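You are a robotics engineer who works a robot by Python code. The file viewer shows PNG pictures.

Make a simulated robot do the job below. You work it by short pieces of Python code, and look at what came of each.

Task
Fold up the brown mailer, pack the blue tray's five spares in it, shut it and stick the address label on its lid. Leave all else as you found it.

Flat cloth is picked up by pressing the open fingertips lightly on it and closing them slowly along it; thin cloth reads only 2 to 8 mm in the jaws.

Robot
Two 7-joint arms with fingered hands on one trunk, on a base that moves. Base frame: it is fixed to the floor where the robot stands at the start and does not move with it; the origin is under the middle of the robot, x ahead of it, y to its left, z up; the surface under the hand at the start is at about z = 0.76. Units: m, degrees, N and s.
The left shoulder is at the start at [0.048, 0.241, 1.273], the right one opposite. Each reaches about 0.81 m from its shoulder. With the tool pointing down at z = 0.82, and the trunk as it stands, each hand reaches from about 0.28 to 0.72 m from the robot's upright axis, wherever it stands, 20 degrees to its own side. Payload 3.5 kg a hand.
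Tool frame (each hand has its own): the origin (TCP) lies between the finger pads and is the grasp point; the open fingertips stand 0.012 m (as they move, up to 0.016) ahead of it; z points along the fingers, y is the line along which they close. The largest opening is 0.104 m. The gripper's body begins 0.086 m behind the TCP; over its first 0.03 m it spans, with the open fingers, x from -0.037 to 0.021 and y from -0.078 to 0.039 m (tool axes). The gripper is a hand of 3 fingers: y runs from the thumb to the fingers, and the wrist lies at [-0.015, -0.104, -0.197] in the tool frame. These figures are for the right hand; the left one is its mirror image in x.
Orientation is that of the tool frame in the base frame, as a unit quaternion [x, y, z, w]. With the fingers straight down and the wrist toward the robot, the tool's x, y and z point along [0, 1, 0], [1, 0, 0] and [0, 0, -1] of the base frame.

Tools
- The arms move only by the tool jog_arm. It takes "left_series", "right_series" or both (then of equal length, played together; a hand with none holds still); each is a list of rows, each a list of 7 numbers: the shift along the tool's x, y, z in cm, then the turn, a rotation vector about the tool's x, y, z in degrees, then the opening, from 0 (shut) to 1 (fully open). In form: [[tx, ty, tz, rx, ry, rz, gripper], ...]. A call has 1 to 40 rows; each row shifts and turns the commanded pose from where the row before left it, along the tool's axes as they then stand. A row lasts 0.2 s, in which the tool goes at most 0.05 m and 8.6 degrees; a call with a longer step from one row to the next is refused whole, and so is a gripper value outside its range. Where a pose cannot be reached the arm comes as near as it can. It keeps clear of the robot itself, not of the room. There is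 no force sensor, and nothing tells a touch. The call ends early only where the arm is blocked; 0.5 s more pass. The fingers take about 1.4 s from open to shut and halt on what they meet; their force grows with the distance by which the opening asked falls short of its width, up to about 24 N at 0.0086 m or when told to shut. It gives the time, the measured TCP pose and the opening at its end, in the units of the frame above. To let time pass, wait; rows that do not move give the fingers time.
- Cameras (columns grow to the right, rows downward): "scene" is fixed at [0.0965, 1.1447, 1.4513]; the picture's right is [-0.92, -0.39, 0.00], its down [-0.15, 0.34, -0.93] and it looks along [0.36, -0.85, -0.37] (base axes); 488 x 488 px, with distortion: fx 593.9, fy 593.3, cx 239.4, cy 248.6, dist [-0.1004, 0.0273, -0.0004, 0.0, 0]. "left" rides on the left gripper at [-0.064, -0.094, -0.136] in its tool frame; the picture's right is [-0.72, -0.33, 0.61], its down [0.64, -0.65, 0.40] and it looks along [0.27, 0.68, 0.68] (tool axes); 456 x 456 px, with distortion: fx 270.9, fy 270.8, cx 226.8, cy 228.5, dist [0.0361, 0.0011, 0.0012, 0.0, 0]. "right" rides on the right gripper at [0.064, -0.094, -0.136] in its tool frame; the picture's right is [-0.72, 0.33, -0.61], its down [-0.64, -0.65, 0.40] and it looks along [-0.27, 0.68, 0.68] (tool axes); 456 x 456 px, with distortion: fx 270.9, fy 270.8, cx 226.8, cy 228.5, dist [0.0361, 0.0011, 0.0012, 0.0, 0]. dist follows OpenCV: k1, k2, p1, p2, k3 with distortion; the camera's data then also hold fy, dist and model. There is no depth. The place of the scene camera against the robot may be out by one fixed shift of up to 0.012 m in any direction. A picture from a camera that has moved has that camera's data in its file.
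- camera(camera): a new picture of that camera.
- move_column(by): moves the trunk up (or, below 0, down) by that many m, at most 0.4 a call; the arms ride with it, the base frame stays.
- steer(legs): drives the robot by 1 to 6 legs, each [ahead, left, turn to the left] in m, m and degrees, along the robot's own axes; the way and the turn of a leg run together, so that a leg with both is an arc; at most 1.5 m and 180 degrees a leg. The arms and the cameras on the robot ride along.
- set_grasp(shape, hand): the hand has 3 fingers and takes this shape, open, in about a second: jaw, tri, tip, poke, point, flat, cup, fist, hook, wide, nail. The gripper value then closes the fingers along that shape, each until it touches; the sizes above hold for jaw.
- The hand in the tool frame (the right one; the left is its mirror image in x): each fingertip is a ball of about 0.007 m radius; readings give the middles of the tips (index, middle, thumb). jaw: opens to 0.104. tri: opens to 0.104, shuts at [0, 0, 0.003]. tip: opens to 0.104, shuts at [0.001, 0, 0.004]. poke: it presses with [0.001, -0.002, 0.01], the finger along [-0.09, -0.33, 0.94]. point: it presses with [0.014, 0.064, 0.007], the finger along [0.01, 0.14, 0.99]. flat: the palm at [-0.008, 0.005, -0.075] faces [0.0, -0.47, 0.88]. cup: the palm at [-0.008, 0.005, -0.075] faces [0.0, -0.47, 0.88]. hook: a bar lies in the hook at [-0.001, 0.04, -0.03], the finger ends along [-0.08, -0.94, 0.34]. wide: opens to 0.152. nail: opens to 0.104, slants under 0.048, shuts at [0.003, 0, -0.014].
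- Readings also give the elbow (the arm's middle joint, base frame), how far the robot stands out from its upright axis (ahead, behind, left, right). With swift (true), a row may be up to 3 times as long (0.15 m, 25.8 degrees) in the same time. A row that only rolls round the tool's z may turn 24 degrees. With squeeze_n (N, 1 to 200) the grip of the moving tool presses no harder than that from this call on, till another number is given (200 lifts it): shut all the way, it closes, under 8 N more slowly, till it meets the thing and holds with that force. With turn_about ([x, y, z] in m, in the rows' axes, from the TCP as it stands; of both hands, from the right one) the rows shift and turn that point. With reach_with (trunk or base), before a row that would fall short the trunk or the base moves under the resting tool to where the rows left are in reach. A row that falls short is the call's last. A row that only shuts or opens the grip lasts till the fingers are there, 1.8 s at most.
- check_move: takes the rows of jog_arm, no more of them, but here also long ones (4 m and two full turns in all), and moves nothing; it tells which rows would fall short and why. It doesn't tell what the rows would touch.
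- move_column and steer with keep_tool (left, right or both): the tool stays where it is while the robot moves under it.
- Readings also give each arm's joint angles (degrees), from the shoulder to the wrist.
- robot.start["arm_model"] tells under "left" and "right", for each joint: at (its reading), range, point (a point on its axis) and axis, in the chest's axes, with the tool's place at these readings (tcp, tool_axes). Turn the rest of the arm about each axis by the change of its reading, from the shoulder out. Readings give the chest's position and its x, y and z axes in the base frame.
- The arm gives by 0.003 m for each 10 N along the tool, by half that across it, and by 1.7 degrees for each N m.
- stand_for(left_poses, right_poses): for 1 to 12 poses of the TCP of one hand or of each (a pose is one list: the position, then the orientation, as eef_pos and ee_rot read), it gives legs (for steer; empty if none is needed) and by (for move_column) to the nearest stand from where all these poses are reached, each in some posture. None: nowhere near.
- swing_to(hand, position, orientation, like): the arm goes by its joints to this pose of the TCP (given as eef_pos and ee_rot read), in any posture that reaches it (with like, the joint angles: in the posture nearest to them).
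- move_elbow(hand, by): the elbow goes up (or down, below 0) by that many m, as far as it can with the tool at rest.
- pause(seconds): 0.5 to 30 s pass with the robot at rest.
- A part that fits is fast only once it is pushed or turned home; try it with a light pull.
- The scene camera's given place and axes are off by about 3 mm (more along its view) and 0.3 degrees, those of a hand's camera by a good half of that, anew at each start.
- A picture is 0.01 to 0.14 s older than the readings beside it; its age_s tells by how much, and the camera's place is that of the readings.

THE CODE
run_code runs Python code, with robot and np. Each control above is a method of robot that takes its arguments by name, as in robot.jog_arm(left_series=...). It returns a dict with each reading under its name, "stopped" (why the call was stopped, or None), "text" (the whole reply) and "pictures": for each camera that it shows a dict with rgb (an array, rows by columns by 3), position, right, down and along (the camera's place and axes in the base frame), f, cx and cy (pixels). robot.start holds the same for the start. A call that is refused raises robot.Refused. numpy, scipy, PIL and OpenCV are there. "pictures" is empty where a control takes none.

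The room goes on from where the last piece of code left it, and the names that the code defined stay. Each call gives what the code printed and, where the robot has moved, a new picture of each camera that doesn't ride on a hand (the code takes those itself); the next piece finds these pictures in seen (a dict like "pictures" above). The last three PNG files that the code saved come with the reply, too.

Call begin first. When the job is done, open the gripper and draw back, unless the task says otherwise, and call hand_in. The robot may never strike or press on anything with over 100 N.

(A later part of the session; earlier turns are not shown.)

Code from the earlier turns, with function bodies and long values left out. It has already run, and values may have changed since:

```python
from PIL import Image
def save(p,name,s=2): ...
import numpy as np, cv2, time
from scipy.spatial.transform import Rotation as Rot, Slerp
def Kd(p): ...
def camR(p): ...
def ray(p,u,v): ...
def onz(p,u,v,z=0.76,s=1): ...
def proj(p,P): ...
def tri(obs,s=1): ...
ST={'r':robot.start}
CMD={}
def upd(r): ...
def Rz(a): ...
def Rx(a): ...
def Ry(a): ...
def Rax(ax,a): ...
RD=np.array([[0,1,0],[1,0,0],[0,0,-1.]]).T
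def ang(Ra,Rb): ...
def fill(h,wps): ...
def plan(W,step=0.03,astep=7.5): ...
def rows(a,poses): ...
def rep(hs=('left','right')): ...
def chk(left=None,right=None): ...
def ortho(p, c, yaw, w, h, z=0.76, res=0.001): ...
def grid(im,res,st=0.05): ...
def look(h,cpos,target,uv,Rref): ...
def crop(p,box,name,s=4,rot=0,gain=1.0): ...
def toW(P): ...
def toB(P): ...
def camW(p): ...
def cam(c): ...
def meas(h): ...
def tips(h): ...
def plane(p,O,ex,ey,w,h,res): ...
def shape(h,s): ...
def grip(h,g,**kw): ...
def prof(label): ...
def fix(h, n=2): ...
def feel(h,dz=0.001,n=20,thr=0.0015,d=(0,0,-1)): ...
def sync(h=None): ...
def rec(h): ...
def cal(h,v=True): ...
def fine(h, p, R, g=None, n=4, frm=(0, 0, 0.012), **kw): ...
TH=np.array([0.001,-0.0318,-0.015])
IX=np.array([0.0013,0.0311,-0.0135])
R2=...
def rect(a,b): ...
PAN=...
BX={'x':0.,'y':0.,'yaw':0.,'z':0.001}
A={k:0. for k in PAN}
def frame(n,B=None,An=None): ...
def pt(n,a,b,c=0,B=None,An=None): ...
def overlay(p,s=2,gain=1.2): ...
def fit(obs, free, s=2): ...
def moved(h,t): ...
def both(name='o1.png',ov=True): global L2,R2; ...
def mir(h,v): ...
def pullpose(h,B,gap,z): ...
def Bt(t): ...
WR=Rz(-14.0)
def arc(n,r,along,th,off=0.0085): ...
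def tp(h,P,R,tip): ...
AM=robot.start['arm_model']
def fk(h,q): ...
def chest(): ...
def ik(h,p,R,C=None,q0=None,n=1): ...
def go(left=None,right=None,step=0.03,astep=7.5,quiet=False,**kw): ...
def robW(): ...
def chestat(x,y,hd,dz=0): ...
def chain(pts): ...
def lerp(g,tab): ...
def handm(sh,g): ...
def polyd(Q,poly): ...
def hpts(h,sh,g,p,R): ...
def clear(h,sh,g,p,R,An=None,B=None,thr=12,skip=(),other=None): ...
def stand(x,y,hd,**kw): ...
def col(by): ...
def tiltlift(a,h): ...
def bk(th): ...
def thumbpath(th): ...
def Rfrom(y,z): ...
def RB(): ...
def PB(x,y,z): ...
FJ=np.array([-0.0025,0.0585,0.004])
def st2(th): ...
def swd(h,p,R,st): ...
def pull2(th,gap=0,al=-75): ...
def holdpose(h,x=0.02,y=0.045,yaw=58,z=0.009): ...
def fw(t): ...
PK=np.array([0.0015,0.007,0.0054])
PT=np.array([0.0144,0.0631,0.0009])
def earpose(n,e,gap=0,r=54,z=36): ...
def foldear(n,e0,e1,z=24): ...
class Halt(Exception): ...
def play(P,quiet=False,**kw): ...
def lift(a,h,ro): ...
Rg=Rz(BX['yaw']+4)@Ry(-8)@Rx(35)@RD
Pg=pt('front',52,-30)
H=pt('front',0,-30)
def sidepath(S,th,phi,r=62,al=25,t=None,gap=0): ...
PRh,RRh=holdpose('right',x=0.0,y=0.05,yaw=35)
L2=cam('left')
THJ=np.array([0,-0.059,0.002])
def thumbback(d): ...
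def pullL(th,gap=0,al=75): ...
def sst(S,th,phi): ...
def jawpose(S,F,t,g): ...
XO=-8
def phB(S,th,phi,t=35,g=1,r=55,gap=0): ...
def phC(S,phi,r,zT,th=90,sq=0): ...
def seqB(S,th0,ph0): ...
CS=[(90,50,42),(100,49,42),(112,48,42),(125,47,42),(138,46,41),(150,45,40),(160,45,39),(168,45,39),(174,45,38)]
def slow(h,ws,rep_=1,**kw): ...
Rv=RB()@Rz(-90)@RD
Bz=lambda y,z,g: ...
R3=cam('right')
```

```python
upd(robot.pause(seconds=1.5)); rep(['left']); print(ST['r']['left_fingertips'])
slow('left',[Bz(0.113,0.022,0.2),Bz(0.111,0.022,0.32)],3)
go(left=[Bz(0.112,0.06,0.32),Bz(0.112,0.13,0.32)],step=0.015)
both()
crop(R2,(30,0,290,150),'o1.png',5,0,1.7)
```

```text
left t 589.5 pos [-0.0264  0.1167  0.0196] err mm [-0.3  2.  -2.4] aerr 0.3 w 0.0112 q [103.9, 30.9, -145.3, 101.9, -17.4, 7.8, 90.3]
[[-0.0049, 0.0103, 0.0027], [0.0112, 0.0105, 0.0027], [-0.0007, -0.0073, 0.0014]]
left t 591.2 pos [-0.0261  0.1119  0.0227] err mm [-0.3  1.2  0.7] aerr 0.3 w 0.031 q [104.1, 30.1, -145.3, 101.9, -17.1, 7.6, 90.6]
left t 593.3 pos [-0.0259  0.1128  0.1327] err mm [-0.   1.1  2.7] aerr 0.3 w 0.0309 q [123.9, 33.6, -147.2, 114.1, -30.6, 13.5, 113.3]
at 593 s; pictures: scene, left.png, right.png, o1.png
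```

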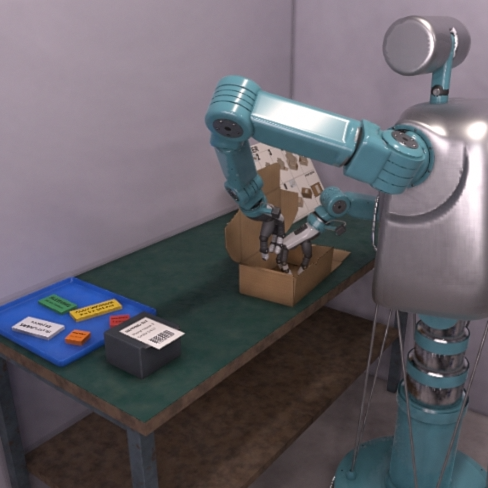

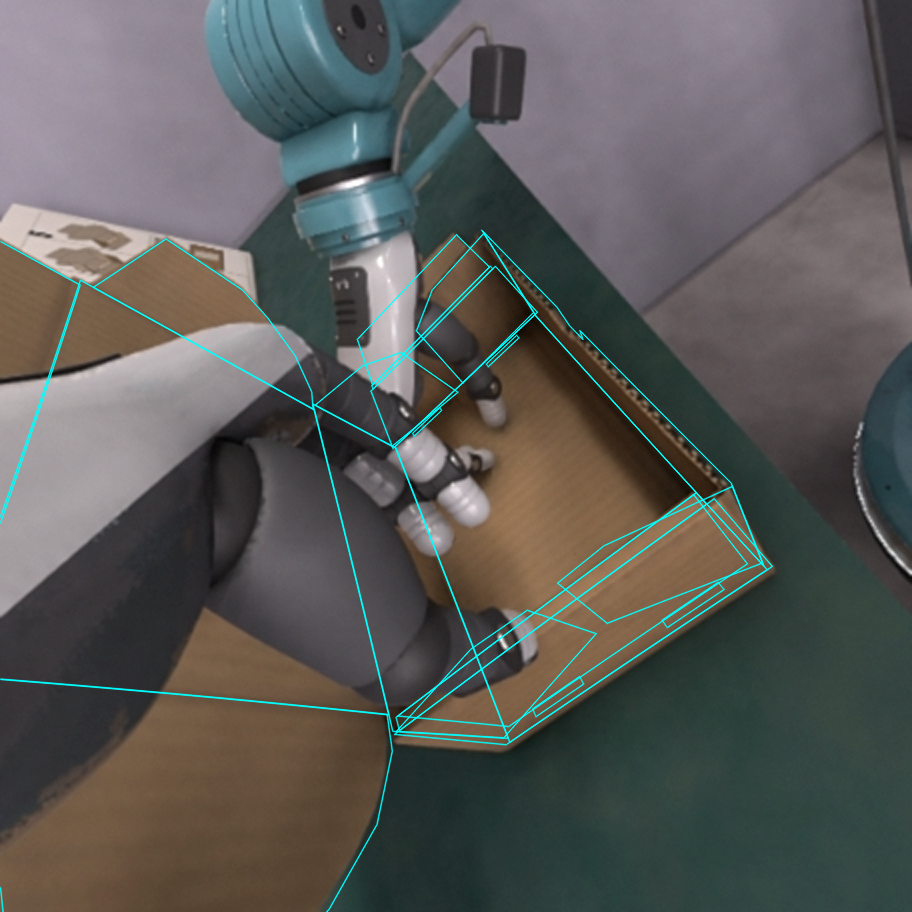

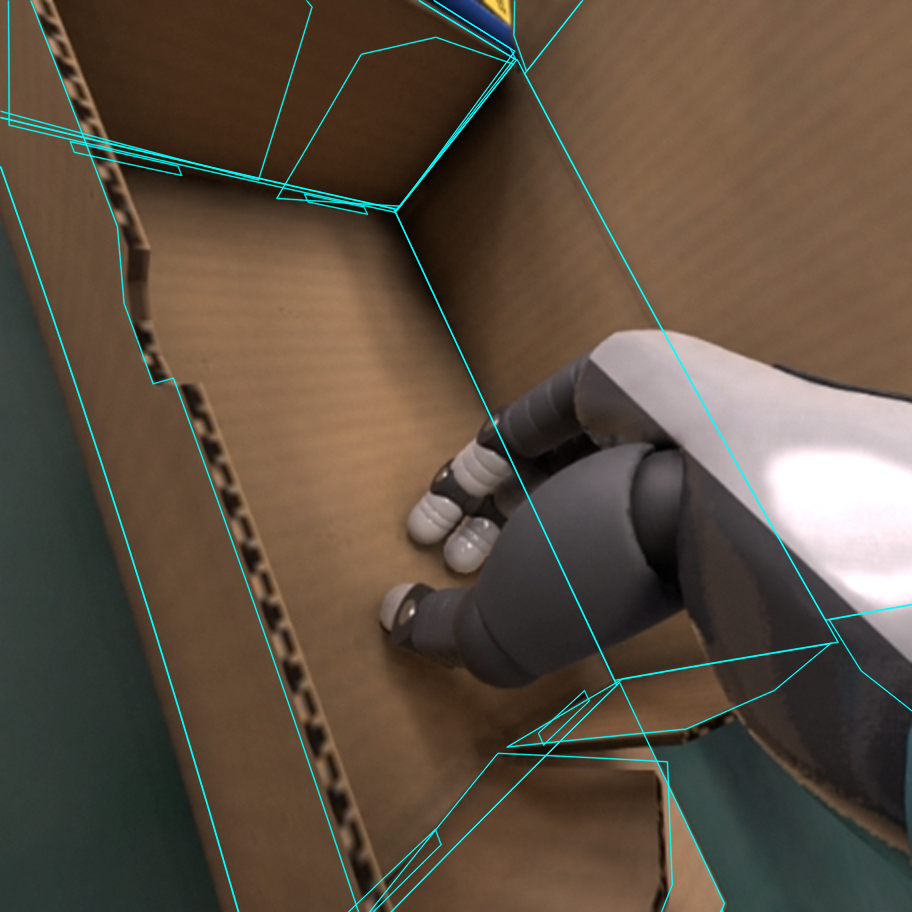

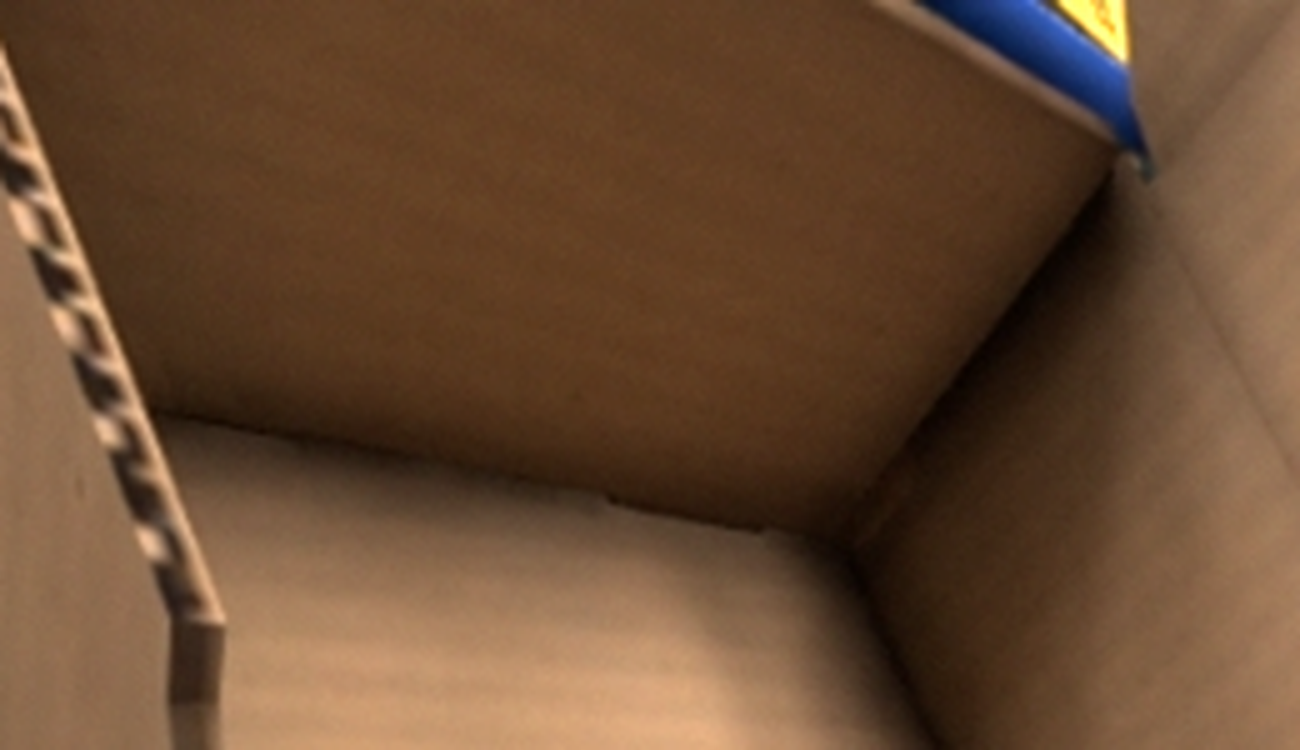

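```python
A.update(front=88.5,back=88,lid=1,earFL=90,earBL=90)
go(left=[(PB(-0.03,0.16,0.16),RB()@Rz(-70)@RD),(PB(-0.09,0.16,0.17),RB()@Rz(-20)@RD)],quiet=True)
RsR=RB()@Rz(85)@Ry(-24)@RD
go(right=[(PRh+[0,0,0.06],RRh),(PRh+[-0.02,0,0.135],RRh),(PB(-0.05,-0.2,0.15),RB()@Rz(55)@RD),tp('right',PB(-0.04,-0.32,0.09),RsR,TH)])
shape('right','nail');grip('right',.45)
Rg=Rz(BX['yaw']-4)@Ry(-2)@Rx(-35)@RD; Pg=pt('front',52,30); H=pt('front',0,30)
def lift(a,h,ro): 
    Q=RB()@Rx(-ro)@Ry(-a)@RB().T; return (H+Q@(Pg-H)+[0,0,h],Q@Rg)
print(clear('left','jaw',.45,Pg,Rg,thr=20))
chk(left=[(Pg+[-0.01,0.03,0.09],Rg),(Pg,Rg),lift(5,0.015,3),lift(12,0.044,6)])
both()
```

```text
NOTE left hand out of reach, approached as far as the arm can row 7 (row 7: joint 4, 7 at its end (1 is at the shoulder); short by 0.008 m and 6.0 degrees)
STOPPED None
left t 597.6 pos [-0.0779  0.1568  0.1643] err mm [34.1  5.  -5.7] aerr 27.3 w 0.0309 q [14.1, 16.8, -6.1, 143.7, -141.9, 107.8, 172.9]
Traceback (most recent call last):
  File "code92", line 3, in <module>
    go(left=[(PB(-0.03,0.16,0.16),RB()@Rz(-70)@RD),(PB(-0.09,0.16,0.17),RB()@Rz(-20)@RD)],quiet=True)
    ~~^^^^^^^^^^^^^^^^^^^^^^^^^^^^^^^^^^^^^^^^^^^^^^^^^^^^^^^^^^^^^^^^^^^^^^^^^^^^^^^^^^^^^^^^^^^^^^^
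  File "code36", line 9, in go
    P=plan(W,step,astep); return play(P,quiet,**kw)
                                 ~~~~^^^^^^^^^^^^^^
  File "code68", line 5, in play
    if not _play(P,quiet,**kw): raise Halt('move stopped')
                                ^^^^^^^^^^^^^^^^^^^^^^^^^^
Halt: move stopped
at 598 s; pictures: scene
```

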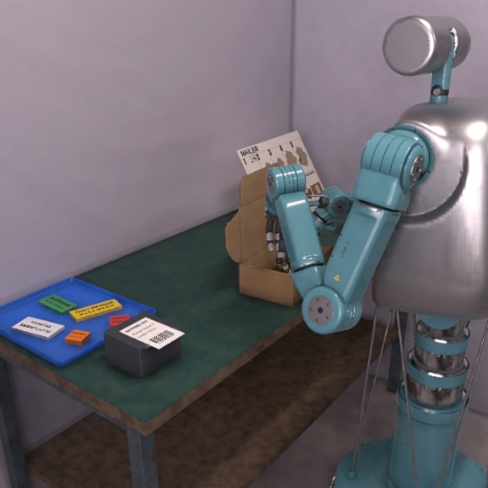

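```python
upd(robot.pause(seconds=0.5)); sync('left'); p,R=CMD['left'][:2]
chk(left=[([-0.06,0.25,0.2],R),([-0.05,0.45,0.24],R)])
def swing(h,p,R,like):
    r=upd(robot.swing_to(hand=h,position=[float(x) for x in toB(p)],orientation=[float(x) for x in Rot.from_matrix(WR@R).as_quat()],like=[float(x) for x in like]))
    upd(robot.pause(seconds=0.5)); sync(h); rep([h]); print(r['stopped'])
print(ik('left',[-0.05,0.42,0.24],Rz(-20)@RD,q0=[25,45,-25,120,35,-85,15])[:2])
```

```text
every row is in reach
left fingertips at the last pose, as now bent (base frame): [[0.621, 0.167, 0.996], [0.635, 0.177, 0.996], [0.599, 0.21, 0.997]]
(array([  11.1351,   45.5296,   35.2688,  122.6936,   67.9802, -103.7427,
        -10.5597]), np.float64(0.0037768269213035574))
at 598 s; pictures: scene
```

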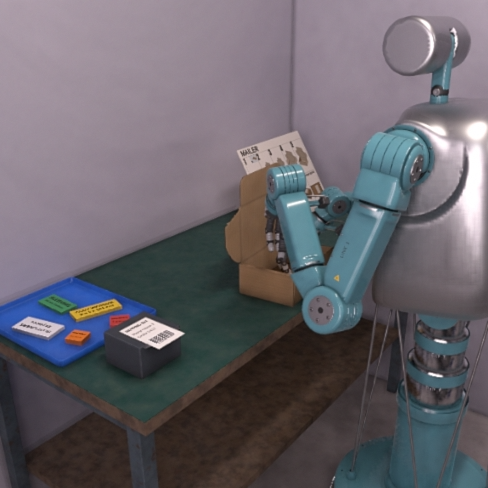

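```python
import inspect
print(CS, XO, TH, IX, PT, PK, FJ, THJ)
print(PAN)
print(A, BX)
rep()
both(ov=False)
```

```text
[(90, 50, 42), (100, 49, 42), (112, 48, 42), (125, 47, 42), (138, 46, 41), (150, 45, 40), (160, 45, 39), (168, 45, 39), (174, 45, 38)] -8 [ 0.001  -0.0318 -0.015 ] [ 0.0013  0.0311 -0.0135] [0.0144 0.0631 0.0009] [0.0015 0.007  0.0054] [-0.0025  0.0585  0.004 ] [ 0.    -0.059  0.002]
{'base': (None, None, None, [(-75.5, -119), (75.5, -119), (75.5, 119), (-75.5, 119)]), 'front': ('base', (-75.5, 0), 180, [(0, -117), (81.5, -117), (81.5, -12), (71, -7), (71, 7), (81.5, 12), (81.5, 117), (0, 117)]), 'back': ('base', (75.5, 0), 0, [(0, -117), (82, -117), (82, 117), (0, 117)]), 'lid': ('back', (82, 0), 0, [(0, -110), (148, -110), (148, 110), (0, 110)]), 'tuck': ('lid', (147.5, 0), 0, [(0, -105), (58, -105), (71, -101), (77, -88), (77, 88), (71, 101), (58, 105), (0, 105)]), 'dustL': ('lid', (0, 110), 90, [(0, -1), (15, -3), (40, -19), (60, -44), (71, -65), (71, -118), (0, -142)]), 'dustR': ('lid', (0, -110), -90, [(0, 1), (15, 3), (40, 19), (60, 44), (71, 65), (71, 118), (0, 142)]), 'earBL': ('back', (0, 117), 90, [(0, -4), (0, -80), (48, -77), (73, -64), (73, -4)]), 'earBR': ('back', (0, -117), -90, [(0, 4), (0, 80), (48, 77), (73, 64), (73, 4)]), 'earFL': ('front', (0, -117), -90, [(0, 4), (0, 79), (48, 77), (73, 64), (73, 4)]), 'earFR': ('front', (0, 117), 90, [(0, -4), (0, -79), (48, -77), (73, -64), (73, -4)]), 'outL': ('base', (0, 119), 90, [(0, -78), (83, -78), (83, 78), (0, 78)]), 'outR': ('base', (0, -119), -90, [(0, -78), (83, -78), (83, 78), (0, 78)]), 'strL': ('outL', (83, 0), 0, [(0, -75), (5.5, -75), (5.5, 75), (0, 75)]), 'strR': ('outR', (83, 0), 0, [(0, -75), (5.5, -75), (5.5, 75), (0, 75)]), 'inL': ('strL', (5.5, 0), 0, [(0, -74), (80, -71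), (80, 71), (0, 74)]), 'inR': ('strR', (5.5, 0), 0, [(0, -74), (80, -71), (80, 71), (0, 74)])}
{'base': 0.0, 'front': 88.5, 'back': 88, 'lid': 1, 'tuck': 0.0, 'dustL': 0.0, 'dustR': np.float64(16.900188337124558), 'earBL': 90, 'earBR': 99, 'earFL': 90, 'earFR': np.float64(101.04076694658242), 'outL': 90, 'outR': 0.0, 'strL': 90.0, 'strR': 0.0, 'inL': 90.0, 'inR': 0.0} {'x': np.float64(-0.007400637035229919), 'y': np.float64(0.0009393063075611717), 'yaw': np.float64(5.35191394536633), 'z': 0.001, 'pitch': 0, 'roll': 0}
left t 598.1 pos [-0.0778  0.1566  0.1643] err mm [0. 0. 0.] aerr 0.0 w 0.0309 q [14.1, 16.7, -6.1, 143.7, -141.9, 107.8, 172.9]
right t 598.1 pos [-0.0012 -0.0473  0.0155] err mm [1.5 1.5 6.5] aerr 0.4 w 0.0191 q [28.4, 21.2, -48.3, 107.0, 22.5, -67.3, 12.8]
at 598 s; pictures: left.png, right.png
```

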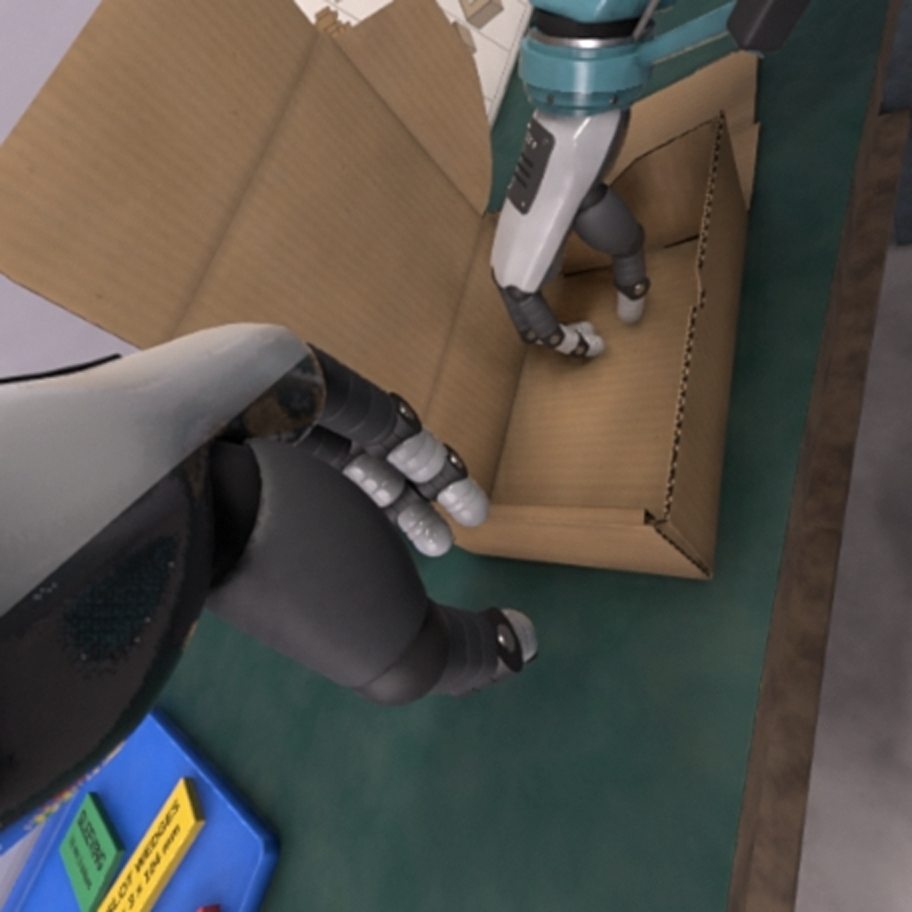

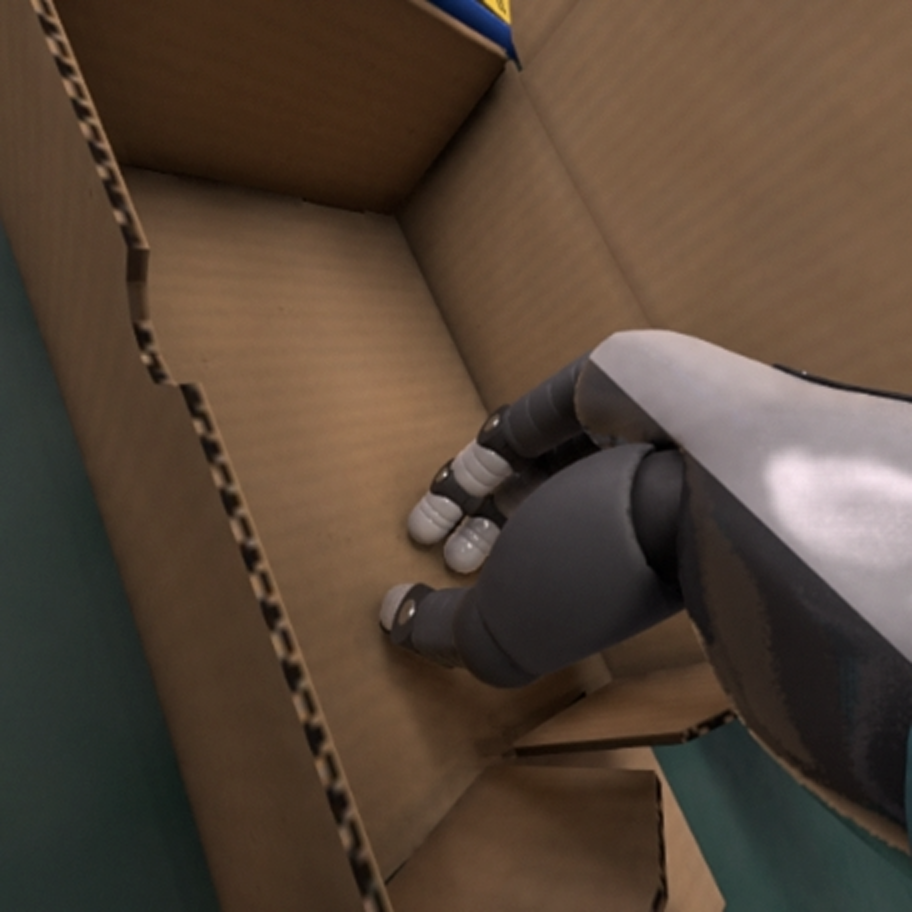

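```python
R=CMD['left'][1]
go(left=[([-0.06,0.25,0.2],R),([-0.05,0.45,0.24],R)])
swing('left',[-0.05,0.42,0.24],Rz(-20)@RD,like=[11,45,35,123,68,-104,-11])
rep()
```

```text
left t 600.8 pos [-0.0515  0.4448  0.2388] err mm [-1.5 -5.2 -1.2] aerr 0.1 w 0.0309 q [8.2, 55.4, 33.8, 108.1, -94.4, 99.0, 145.6]
left t 605.9 pos [-0.0499  0.4194  0.2403] err mm [0. 0. 0.] aerr 0.0 w 0.0308 q [4.3, 51.9, 35.2, 123.0, 72.0, -95.9, -7.4]
None
left t 605.9 pos [-0.0499  0.4194  0.2403] err mm [0. 0. 0.] aerr 0.0 w 0.0308 q [4.3, 51.9, 35.2, 123.0, 72.0, -95.9, -7.4]
right t 605.9 pos [-0.0012 -0.0473  0.0155] err mm [1.5 1.5 6.5] aerr 0.4 w 0.0191 q [28.4, 21.3, -48.3, 107.1, 22.5, -67.4, 12.8]
at 606 s; pictures: scene
```

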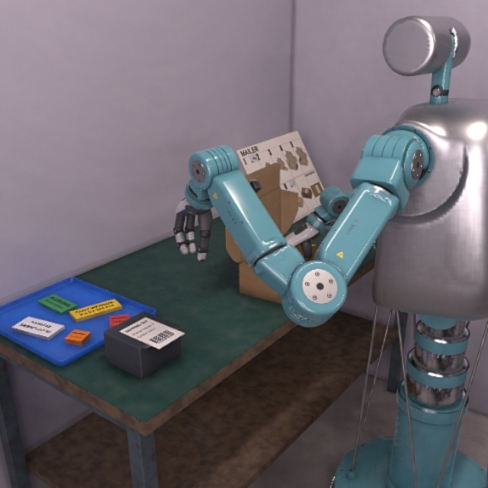

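```python
RsR=RB()@Rz(85)@Ry(-24)@RD
ws=[(PRh+[0,0,.06],RRh),(PRh+[-.02,0,.135],RRh),(PB(-.05,-.2,.15),RB()@Rz(55)@RD),tp('right',PB(-0.04,-0.32,0.09),RsR,TH)]
for w in ws: print(clear('right','jaw',0.2,w[0],w[1]))
r=chk(right=ws)
```

```text
every row is in reach
right fingertips at the last pose, as now bent (base frame): [[0.468, -0.515, 0.852], [0.485, -0.519, 0.852], [0.467, -0.546, 0.841]]
at 606 s; pictures: scene
```

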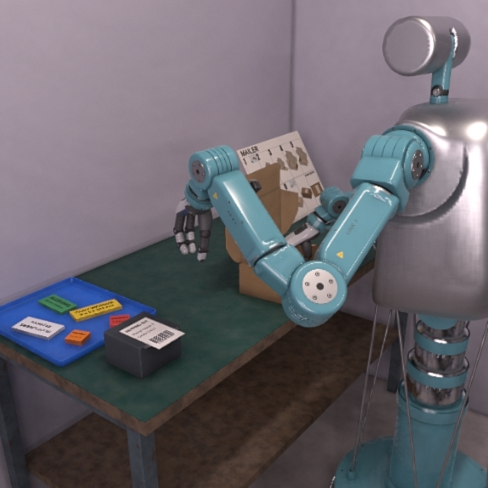

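```python
go(right=ws)
shape('right','nail'); grip('right',0.45,squeeze_n=200)
rep()
both()
```

```text
right t 609.8 pos [-0.014  -0.2863  0.0911] err mm [ 2.6 -0.   1.9] aerr 0.2 w 0.0211 q [25.7, 46.3, -14.5, 82.1, 109.1, -87.6, -86.6]
left t 612.6 pos [-0.0511  0.4194  0.2401] err mm [-1.1  0.  -0.2] aerr 0.0 w 0.0308 q [4.3, 51.9, 35.2, 123.0, 72.0, -95.9, -7.4]
right t 612.6 pos [-0.014  -0.2863  0.0911] err mm [ 2.6 -0.   1.9] aerr 0.2 w 0.0461 q [25.7, 46.3, -14.6, 82.3, 108.9, -87.5, -86.2]
at 613 s; pictures: scene, left.png, right.png
```

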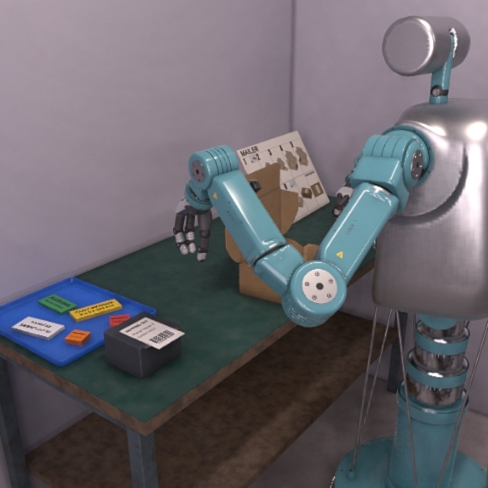

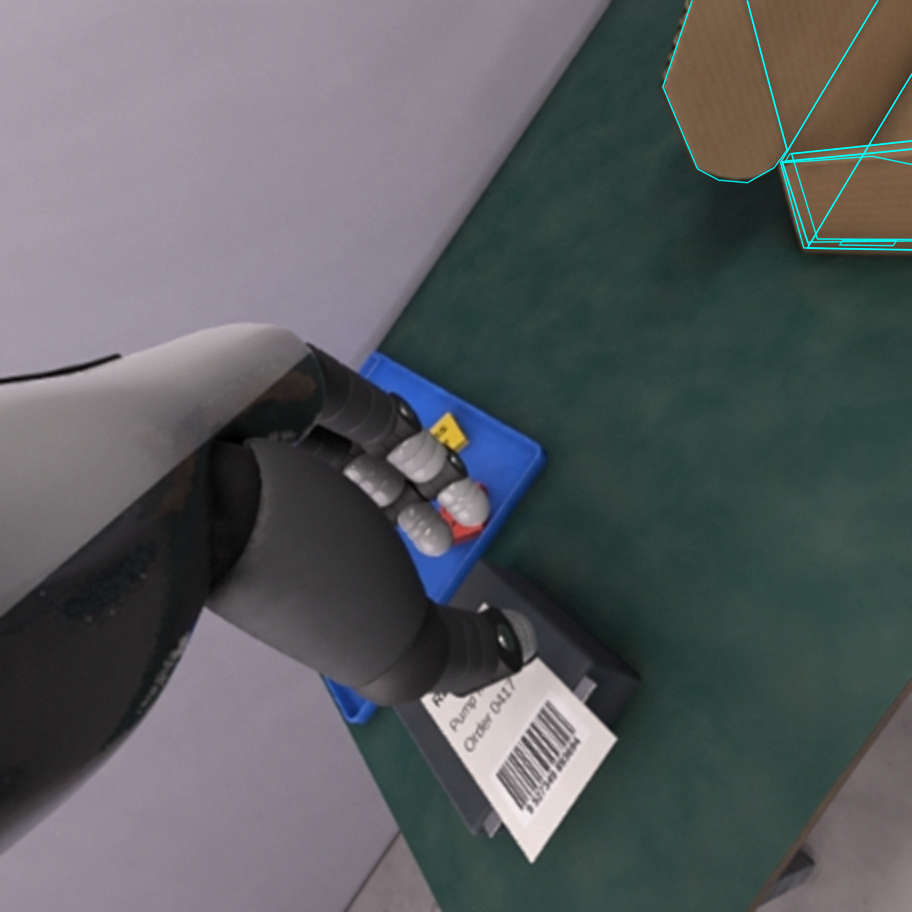

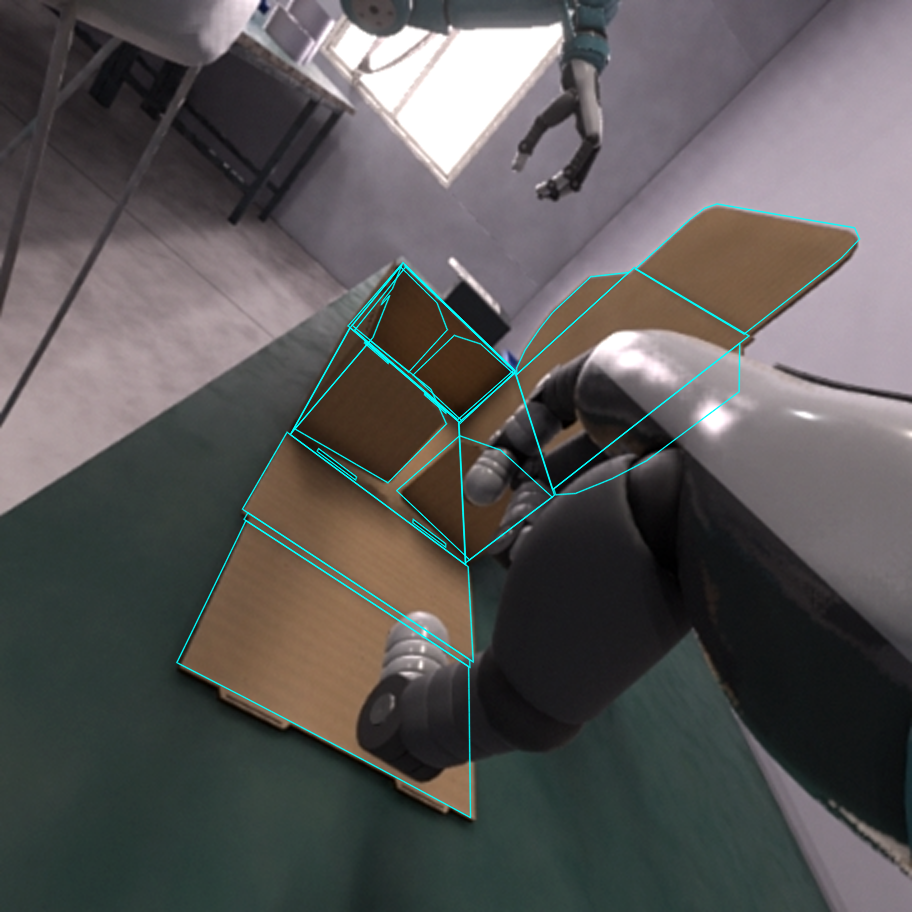

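```python
Rg=Rz(BX['yaw']-4)@Ry(-2)@Rx(-35)@RD; Pg=pt('front',52,30); H=pt('front',0,30)
def lift(a,h,ro): 
    Q=RB()@Rx(-ro)@Ry(-a)@RB().T; return (H+Q@(Pg-H)+[0,0,h],Q@Rg)
ws=[([-0.09,0.25,0.2],Rz(-10)@Rx(-15)@RD,0.4),(Pg-Rg[:,2]*0.11,Rg,0.4),(Pg-Rg[:,2]*0.05,Rg,0.4),(Pg,Rg,0.4)]
for w in ws: print(np.round(w[0],3),clear('left','jaw',0.4,np.array(w[0]),w[1],other=('nail',0.45,*CMD['right'][:2])))
r=chk(left=ws+[lift(12,0.044,6)])
print(lift(12,0.044,6)[0])
```

```text
[-0.09  0.25  0.2 ] 
[-0.086  0.027  0.143] 
[-0.083 -0.007  0.094] 
[-0.081 -0.036  0.053] 
left hand would fall short: row 1, 2, 3, 4, 5 (row 1: joint 4 at its end (1 is at the shoulder); short by 0.028 m and 3.0 degrees; another posture of the arm reaches the last pose; with reach_with the robot looks for a place from which the rows are in reach)
left fingertips at the last pose, as now bent (base frame): [[0.478, -0.279, 0.863], [0.483, -0.267, 0.853], [0.434, -0.265, 0.848]]
[-0.0924 -0.0318  0.0953]
at 613 s; pictures: scene
```

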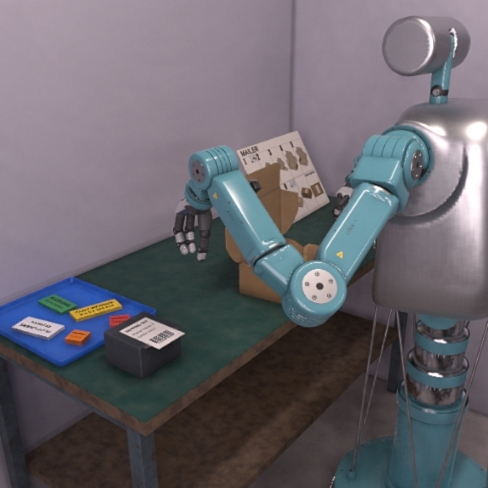

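```python
print(robW())
```

```text
(array([-0.4364, -0.0092]), 0.09999999999999964)
at 613 s; pictures: none, as the robot has not moved
```

```python
st=(-0.4364,-0.0092,0.1)
ws=[([-0.03,0.26,0.16],Rz(-15)@Rx(-15)@RD,0.4),(Pg-Rg[:,2]*0.09+[0.02,0.03,0],Rg,0.4),(Pg-Rg[:,2]*0.055,Rg,0.4),(Pg,Rg,0.4),lift(12,0.044,6)]
for dz in (0,0.05,0.08):
    print(dz,[round(swd('left',w[0],w[1],st+(dz,)),3) for w in ws], round(swd('right',*tp('right',PB(-0.04,-0.30,0.0165),RsR,TH),st+(dz,)),3))
print(swd('left',*CMD['left'][:2],st))
print(AM['left']['range'])
```

```text
0 [np.float64(0.295), np.float64(0.257), np.float64(0.279), np.float64(0.325), np.float64(0.295)] 0.5
0.05 [np.float64(0.314), np.float64(0.29), np.float64(0.314), np.float64(0.362), np.float64(0.335)] 0.529
0.08 [np.float64(0.328), np.float64(0.312), np.float64(0.337), np.float64(0.386), np.float64(0.36)] 0.549
0.3282831629500018
[[-66.0, 170.0], [-23.0, 147.0], [-147.0, 147.0], [2.0, 144.0], [-164.0, 164.0], [-115.0, 115.0], [-172.0, 172.0]]
at 613 s; pictures: none, as the robot has not moved
```

```python
for w in ws[:4]: print(np.round(w[0],3),clear('left','jaw',0.4,np.array(w[0]),w[1],thr=25,other=('nail',0.45,*CMD['right'][:2])))
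r=chk(left=ws)
```

```text
[-0.03  0.26  0.16] 
[-0.065  0.045  0.127] 
[-0.083 -0.005  0.098] thumb/front:22 middle/front:23
[-0.081 -0.036  0.053] index/front:19 middle/front:20 thumb/front:20
every row is in reach
left fingertips at the last pose, as now bent (base frame): [[0.478, -0.279, 0.863], [0.483, -0.267, 0.853], [0.434, -0.265, 0.848]]
at 613 s; pictures: scene
```

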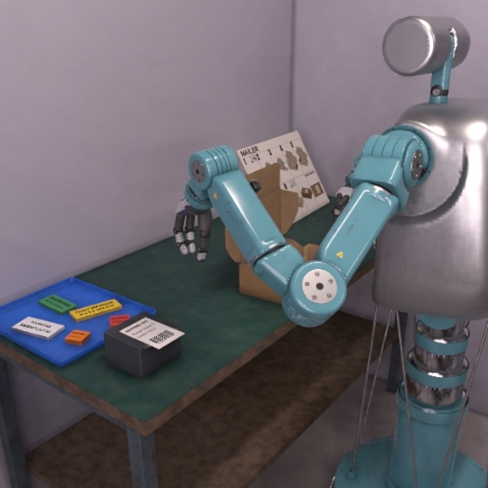

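```python
go(left=ws[:3])
fine('left',Pg,Rg,0.4,n=2,frm=-Rg[:,2]*0.02)
grip('left',0,squeeze_n=14)
rep()
both()
```

```text
left t 616.5 pos [-0.0833 -0.0057  0.0989] err mm [ 0.2 -1.1  0.9] aerr 0.3 w 0.0395 q [-1.6, 12.1, -35.6, 134.4, 1.2, -68.8, 51.9]
cal left 2 [ 1.2 -0.8  0.2] 0.29
left t 621.8 pos [-0.081  -0.0348  0.0537] err mm [0.1 1.3 0.7] aerr 0.3 w 0.0002 q [0.5, 12.5, -42.6, 123.9, -5.2, -60.1, 59.5]
right t 621.8 pos [-0.014  -0.2862  0.0911] err mm [2.6 0.1 1.9] aerr 0.2 w 0.0465 q [25.7, 46.3, -14.7, 82.2, 108.9, -87.5, -86.2]
at 622 s; pictures: scene, left.png, right.png
```

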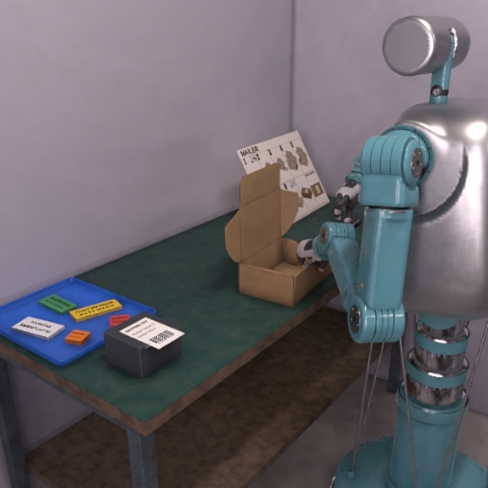

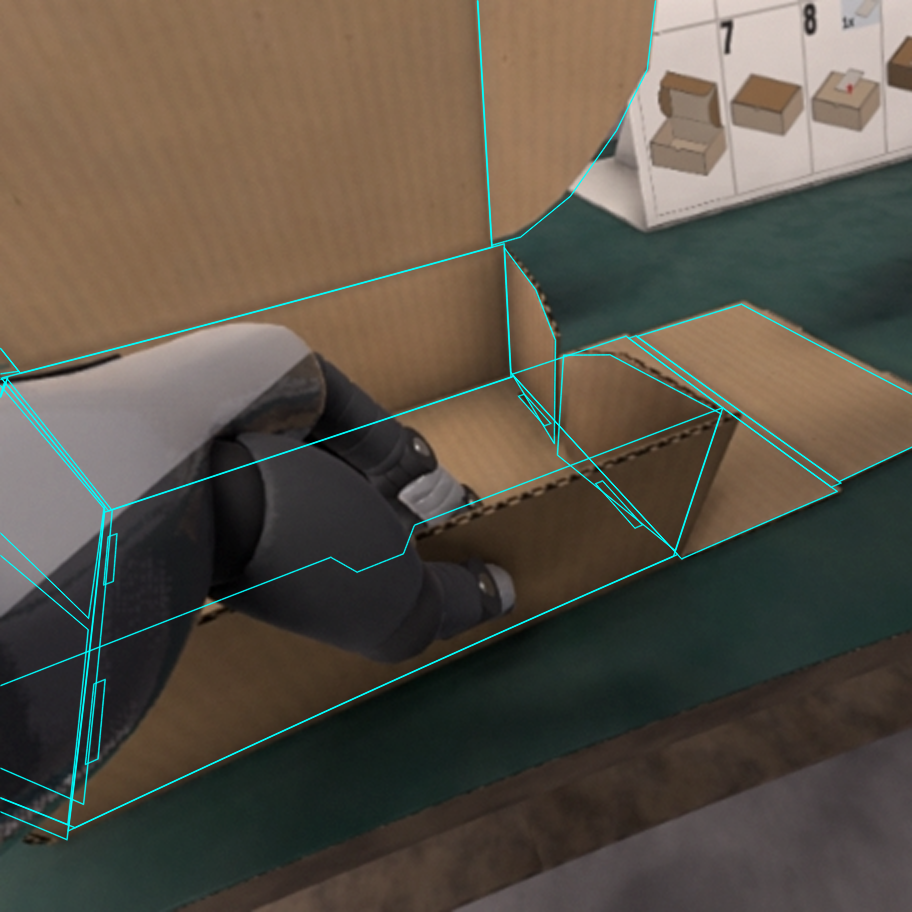

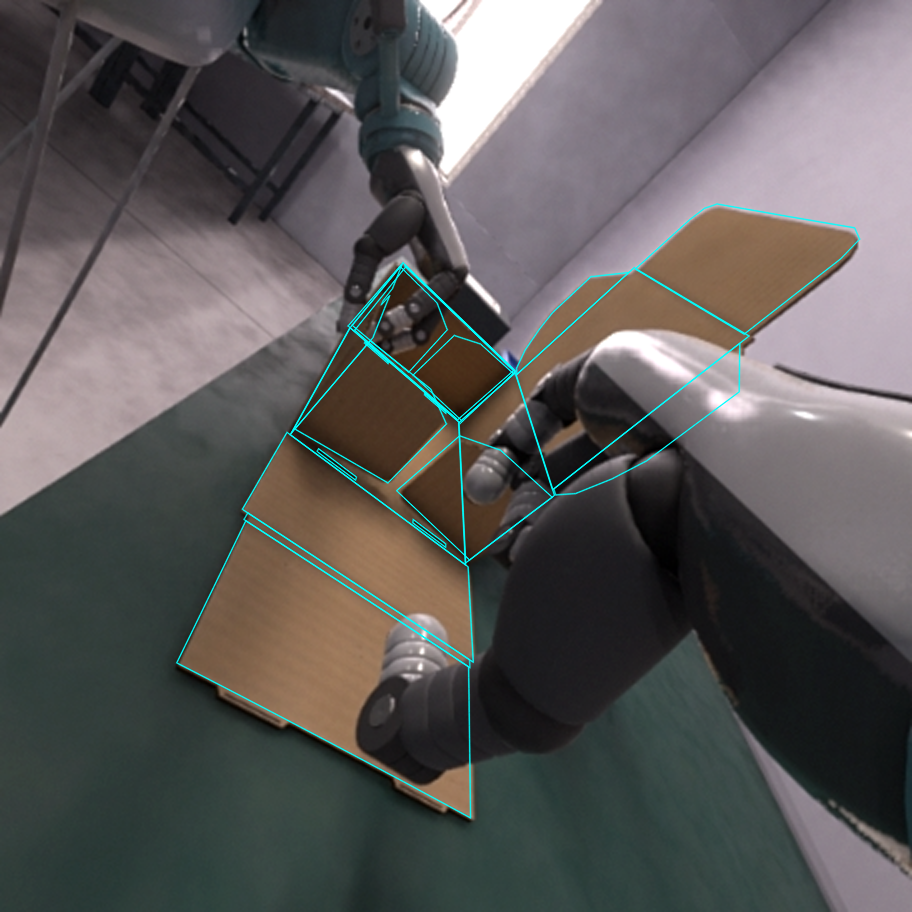

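```python
RsR2=RB()@Rz(78)@Ry(-24)@RD
w0=tp('right',PB(-0.025,-0.325,0.04),RsR2,TH)
go(right=[w0])
go(left=[lift(3,0.008,2),lift(6,0.018,4),lift(9,0.028,6)],step=0.008,astep=2)
rep(); both()
```

```text
right t 622.7 pos [ 0.0038 -0.2878  0.0379] err mm [ 0.8  2.4 -1.3] aerr 0.4 w 0.0465 q [24.9, 41.7, -15.2, 73.5, 105.4, -82.2, -91.3]
left t 624.4 pos [-0.09   -0.0323  0.0807] err mm [-0.3 -0.8  0.9] aerr 0.3 w 0.0 q [-6.2, 15.7, -42.0, 128.4, -11.1, -47.3, 61.1]
left t 624.4 pos [-0.09   -0.0323  0.0807] err mm [-0.3 -0.8  0.9] aerr 0.3 w 0.0 q [-6.2, 15.7, -42.0, 128.4, -11.1, -47.3, 61.1]
right t 624.4 pos [ 0.0038 -0.288   0.038 ] err mm [ 0.7  2.1 -1.2] aerr 0.3 w 0.0465 q [24.9, 41.8, -15.1, 73.6, 105.4, -82.1, -91.2]
at 625 s; pictures: scene, left.png, right.png
```

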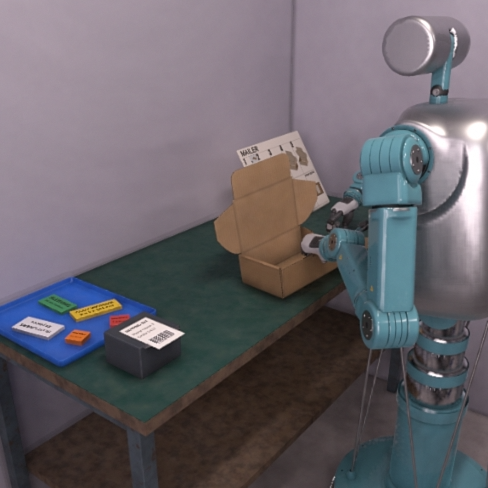

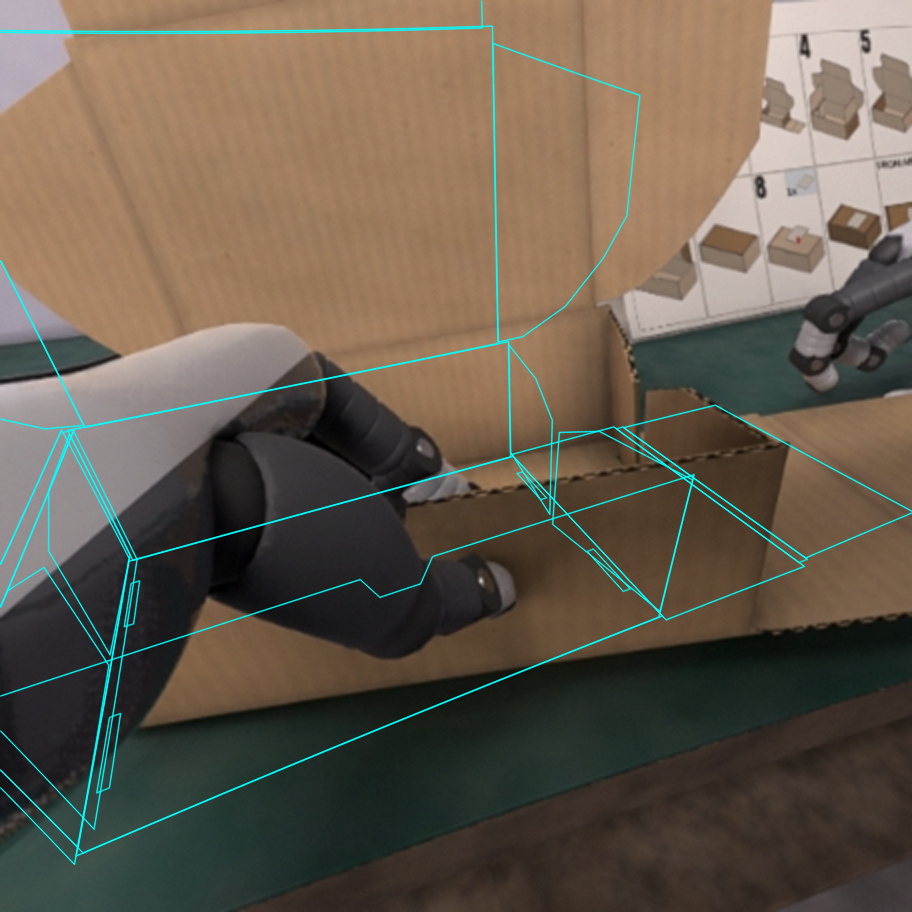

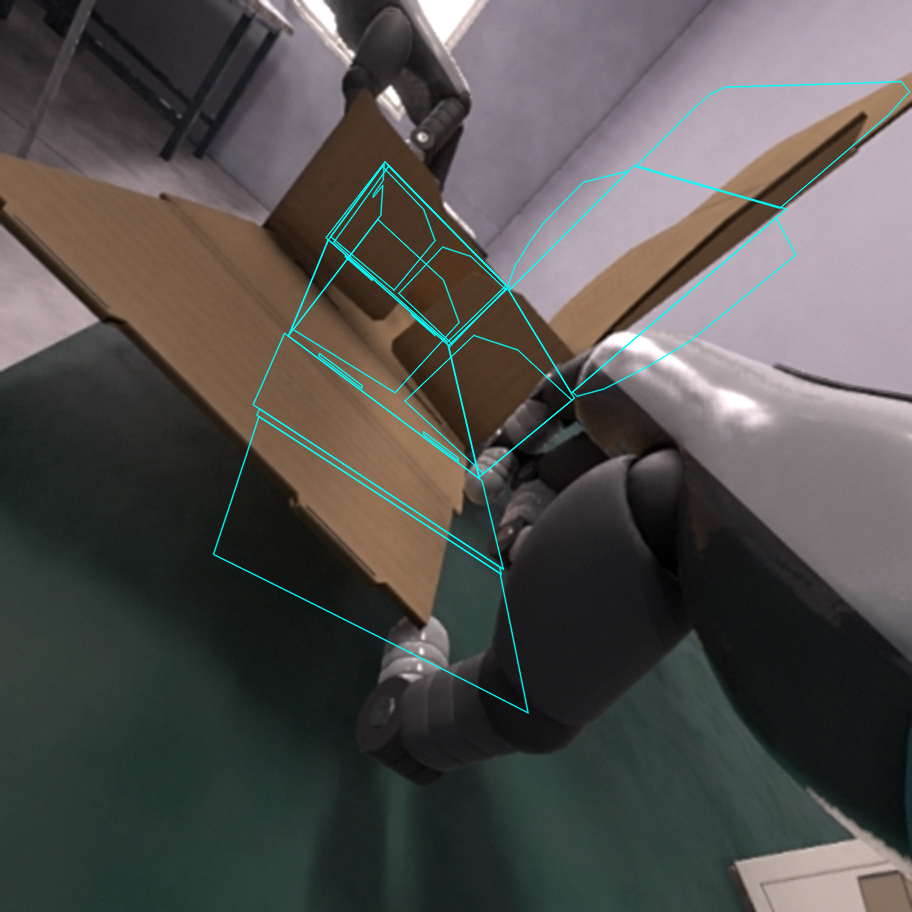

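```python
BX0=dict(BX);A0=dict(A)
obs=[(R2,425,623,'inR',80,71,0),(R2,362,92,'front',81.5,117,0),(R2,265,224,'front',0,117,0),(R2,162,197,'outR',83,-78,0),
(L2,786,447,'front',81.5,117,0),(L2,755,633,'front',0,117,0),(L2,140,727,'front',0,-117,0),(L2,608,305,'back',82,-117,0)]
fit(obs,['x','y','z','yaw','pitch','roll','outR','front','back'])
Image.fromarray(overlay(L2)).save('left.png');Image.fromarray(overlay(R2)).save('right.png')
for n,a,b in [('inR',80,71),('inR',80,-71),('base',75,119),('base',75,-119),('base',-75,119),('base',-75,-119)]: print(n,a,b,np.round(pt(n,a,b),4))
print(tips('right'))
```

```text
{'x': -0.0115, 'y': -0.0326, 'z': 0.0171, 'yaw': -13.8904, 'pitch': 3.838, 'roll': -7.0976, 'outR': 0.3798, 'front': 84.4911, 'back': 79.4227} res [ 1.8  3.2  4.3 -3.  -4.7  7.2 -5.2 -6.7 -0.5  1.5 -5.8 -2.9 -1.9  1.1
  0.2 -1.3]
inR 80 71 [-0.0088 -0.327   0.0489]
inR 80 -71 [-0.1463 -0.293   0.0584]
base 75 119 [ 0.0886  0.0643 -0.0026]
base 75 -119 [ 0.0338 -0.1654  0.0268]
base -75 119 [-0.0567  0.1003  0.0075]
base -75 -119 [-0.1115 -0.1295  0.0368]
[[ 0.0058 -0.2664  0.0631]
 [ 0.0108 -0.3113  0.0785]
 [-0.0006 -0.3221  0.0391]]
at 625 s; pictures: left.png, right.png
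```

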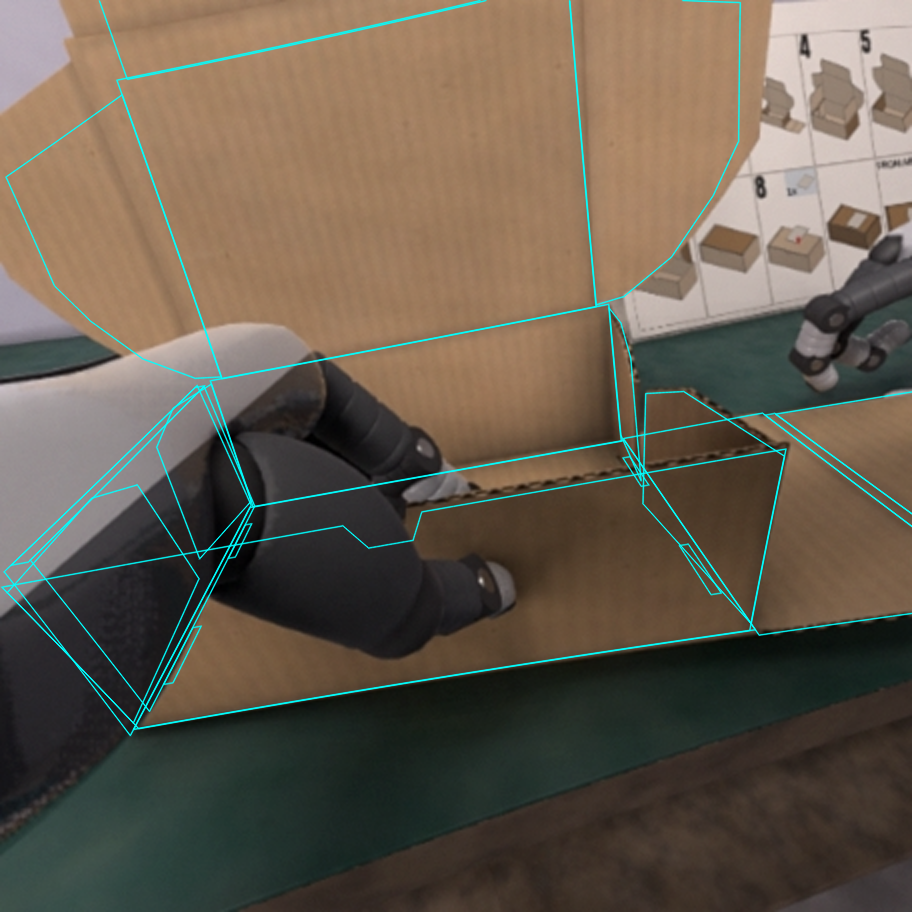

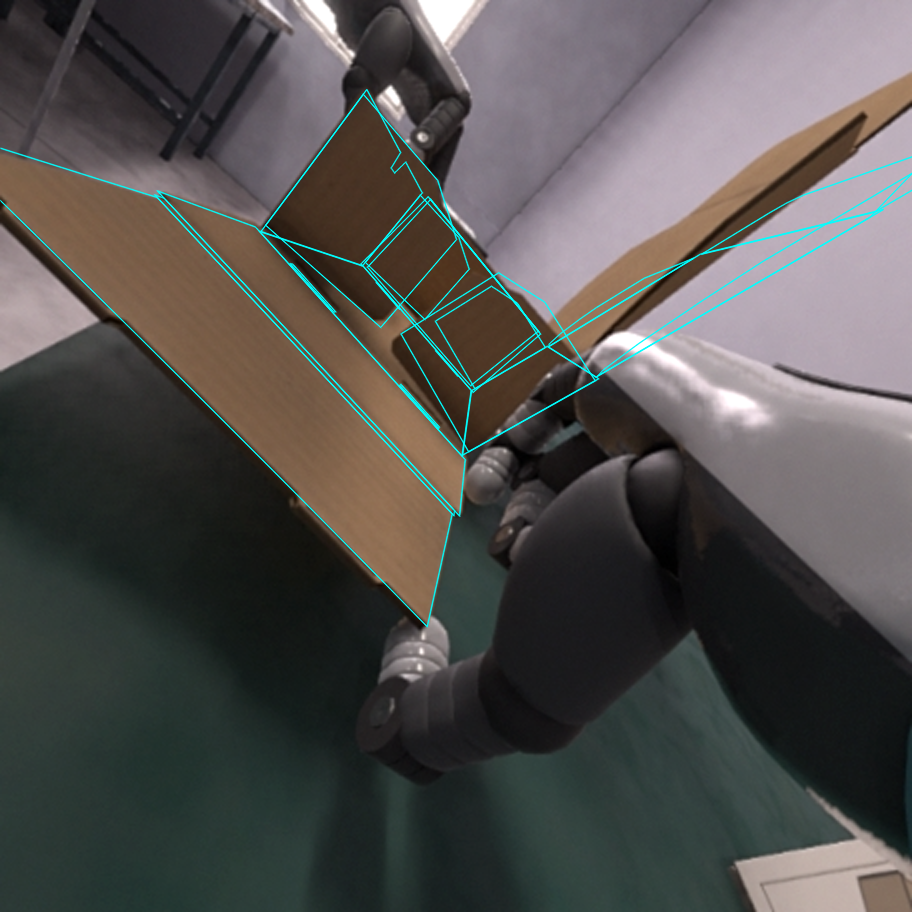

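```python
go(right=[(CMD['right'][0]+[0,-0.03,0.0],CMD['right'][1]),(CMD['right'][0]+[0,-0.035,0.04],CMD['right'][1])])
go(left=[lift(6,0.018,4),lift(3,0.008,2),lift(0,0,0)],step=0.006,astep=1.5)
grip('left',0.4)
BX.update(BX0);A.update(A0)
rep(); both()
```

```text
right t 625.6 pos [ 0.0028 -0.3235  0.0777] err mm [-0.3  1.6 -1.5] aerr 0.3 w 0.0465 q [26.0, 46.5, -11.8, 74.6, 108.5, -87.0, -89.0]
left t 628.1 pos [-0.0815 -0.0349  0.0545] err mm [-0.3  1.2  1.5] aerr 0.3 w 0.0 q [0.5, 12.3, -42.6, 124.1, -5.0, -60.4, 59.3]
left t 629.6 pos [-0.0814 -0.0347  0.0544] err mm [-0.3  1.4  1.4] aerr 0.4 w 0.0393 q [0.5, 12.4, -42.5, 124.1, -5.0, -60.4, 59.4]
right t 629.6 pos [ 0.0027 -0.3234  0.0775] err mm [-0.4  1.8 -1.7] aerr 0.3 w 0.0465 q [26.0, 46.4, -11.8, 74.5, 108.5, -87.0, -89.1]
at 630 s; pictures: scene, left.png, right.png
```

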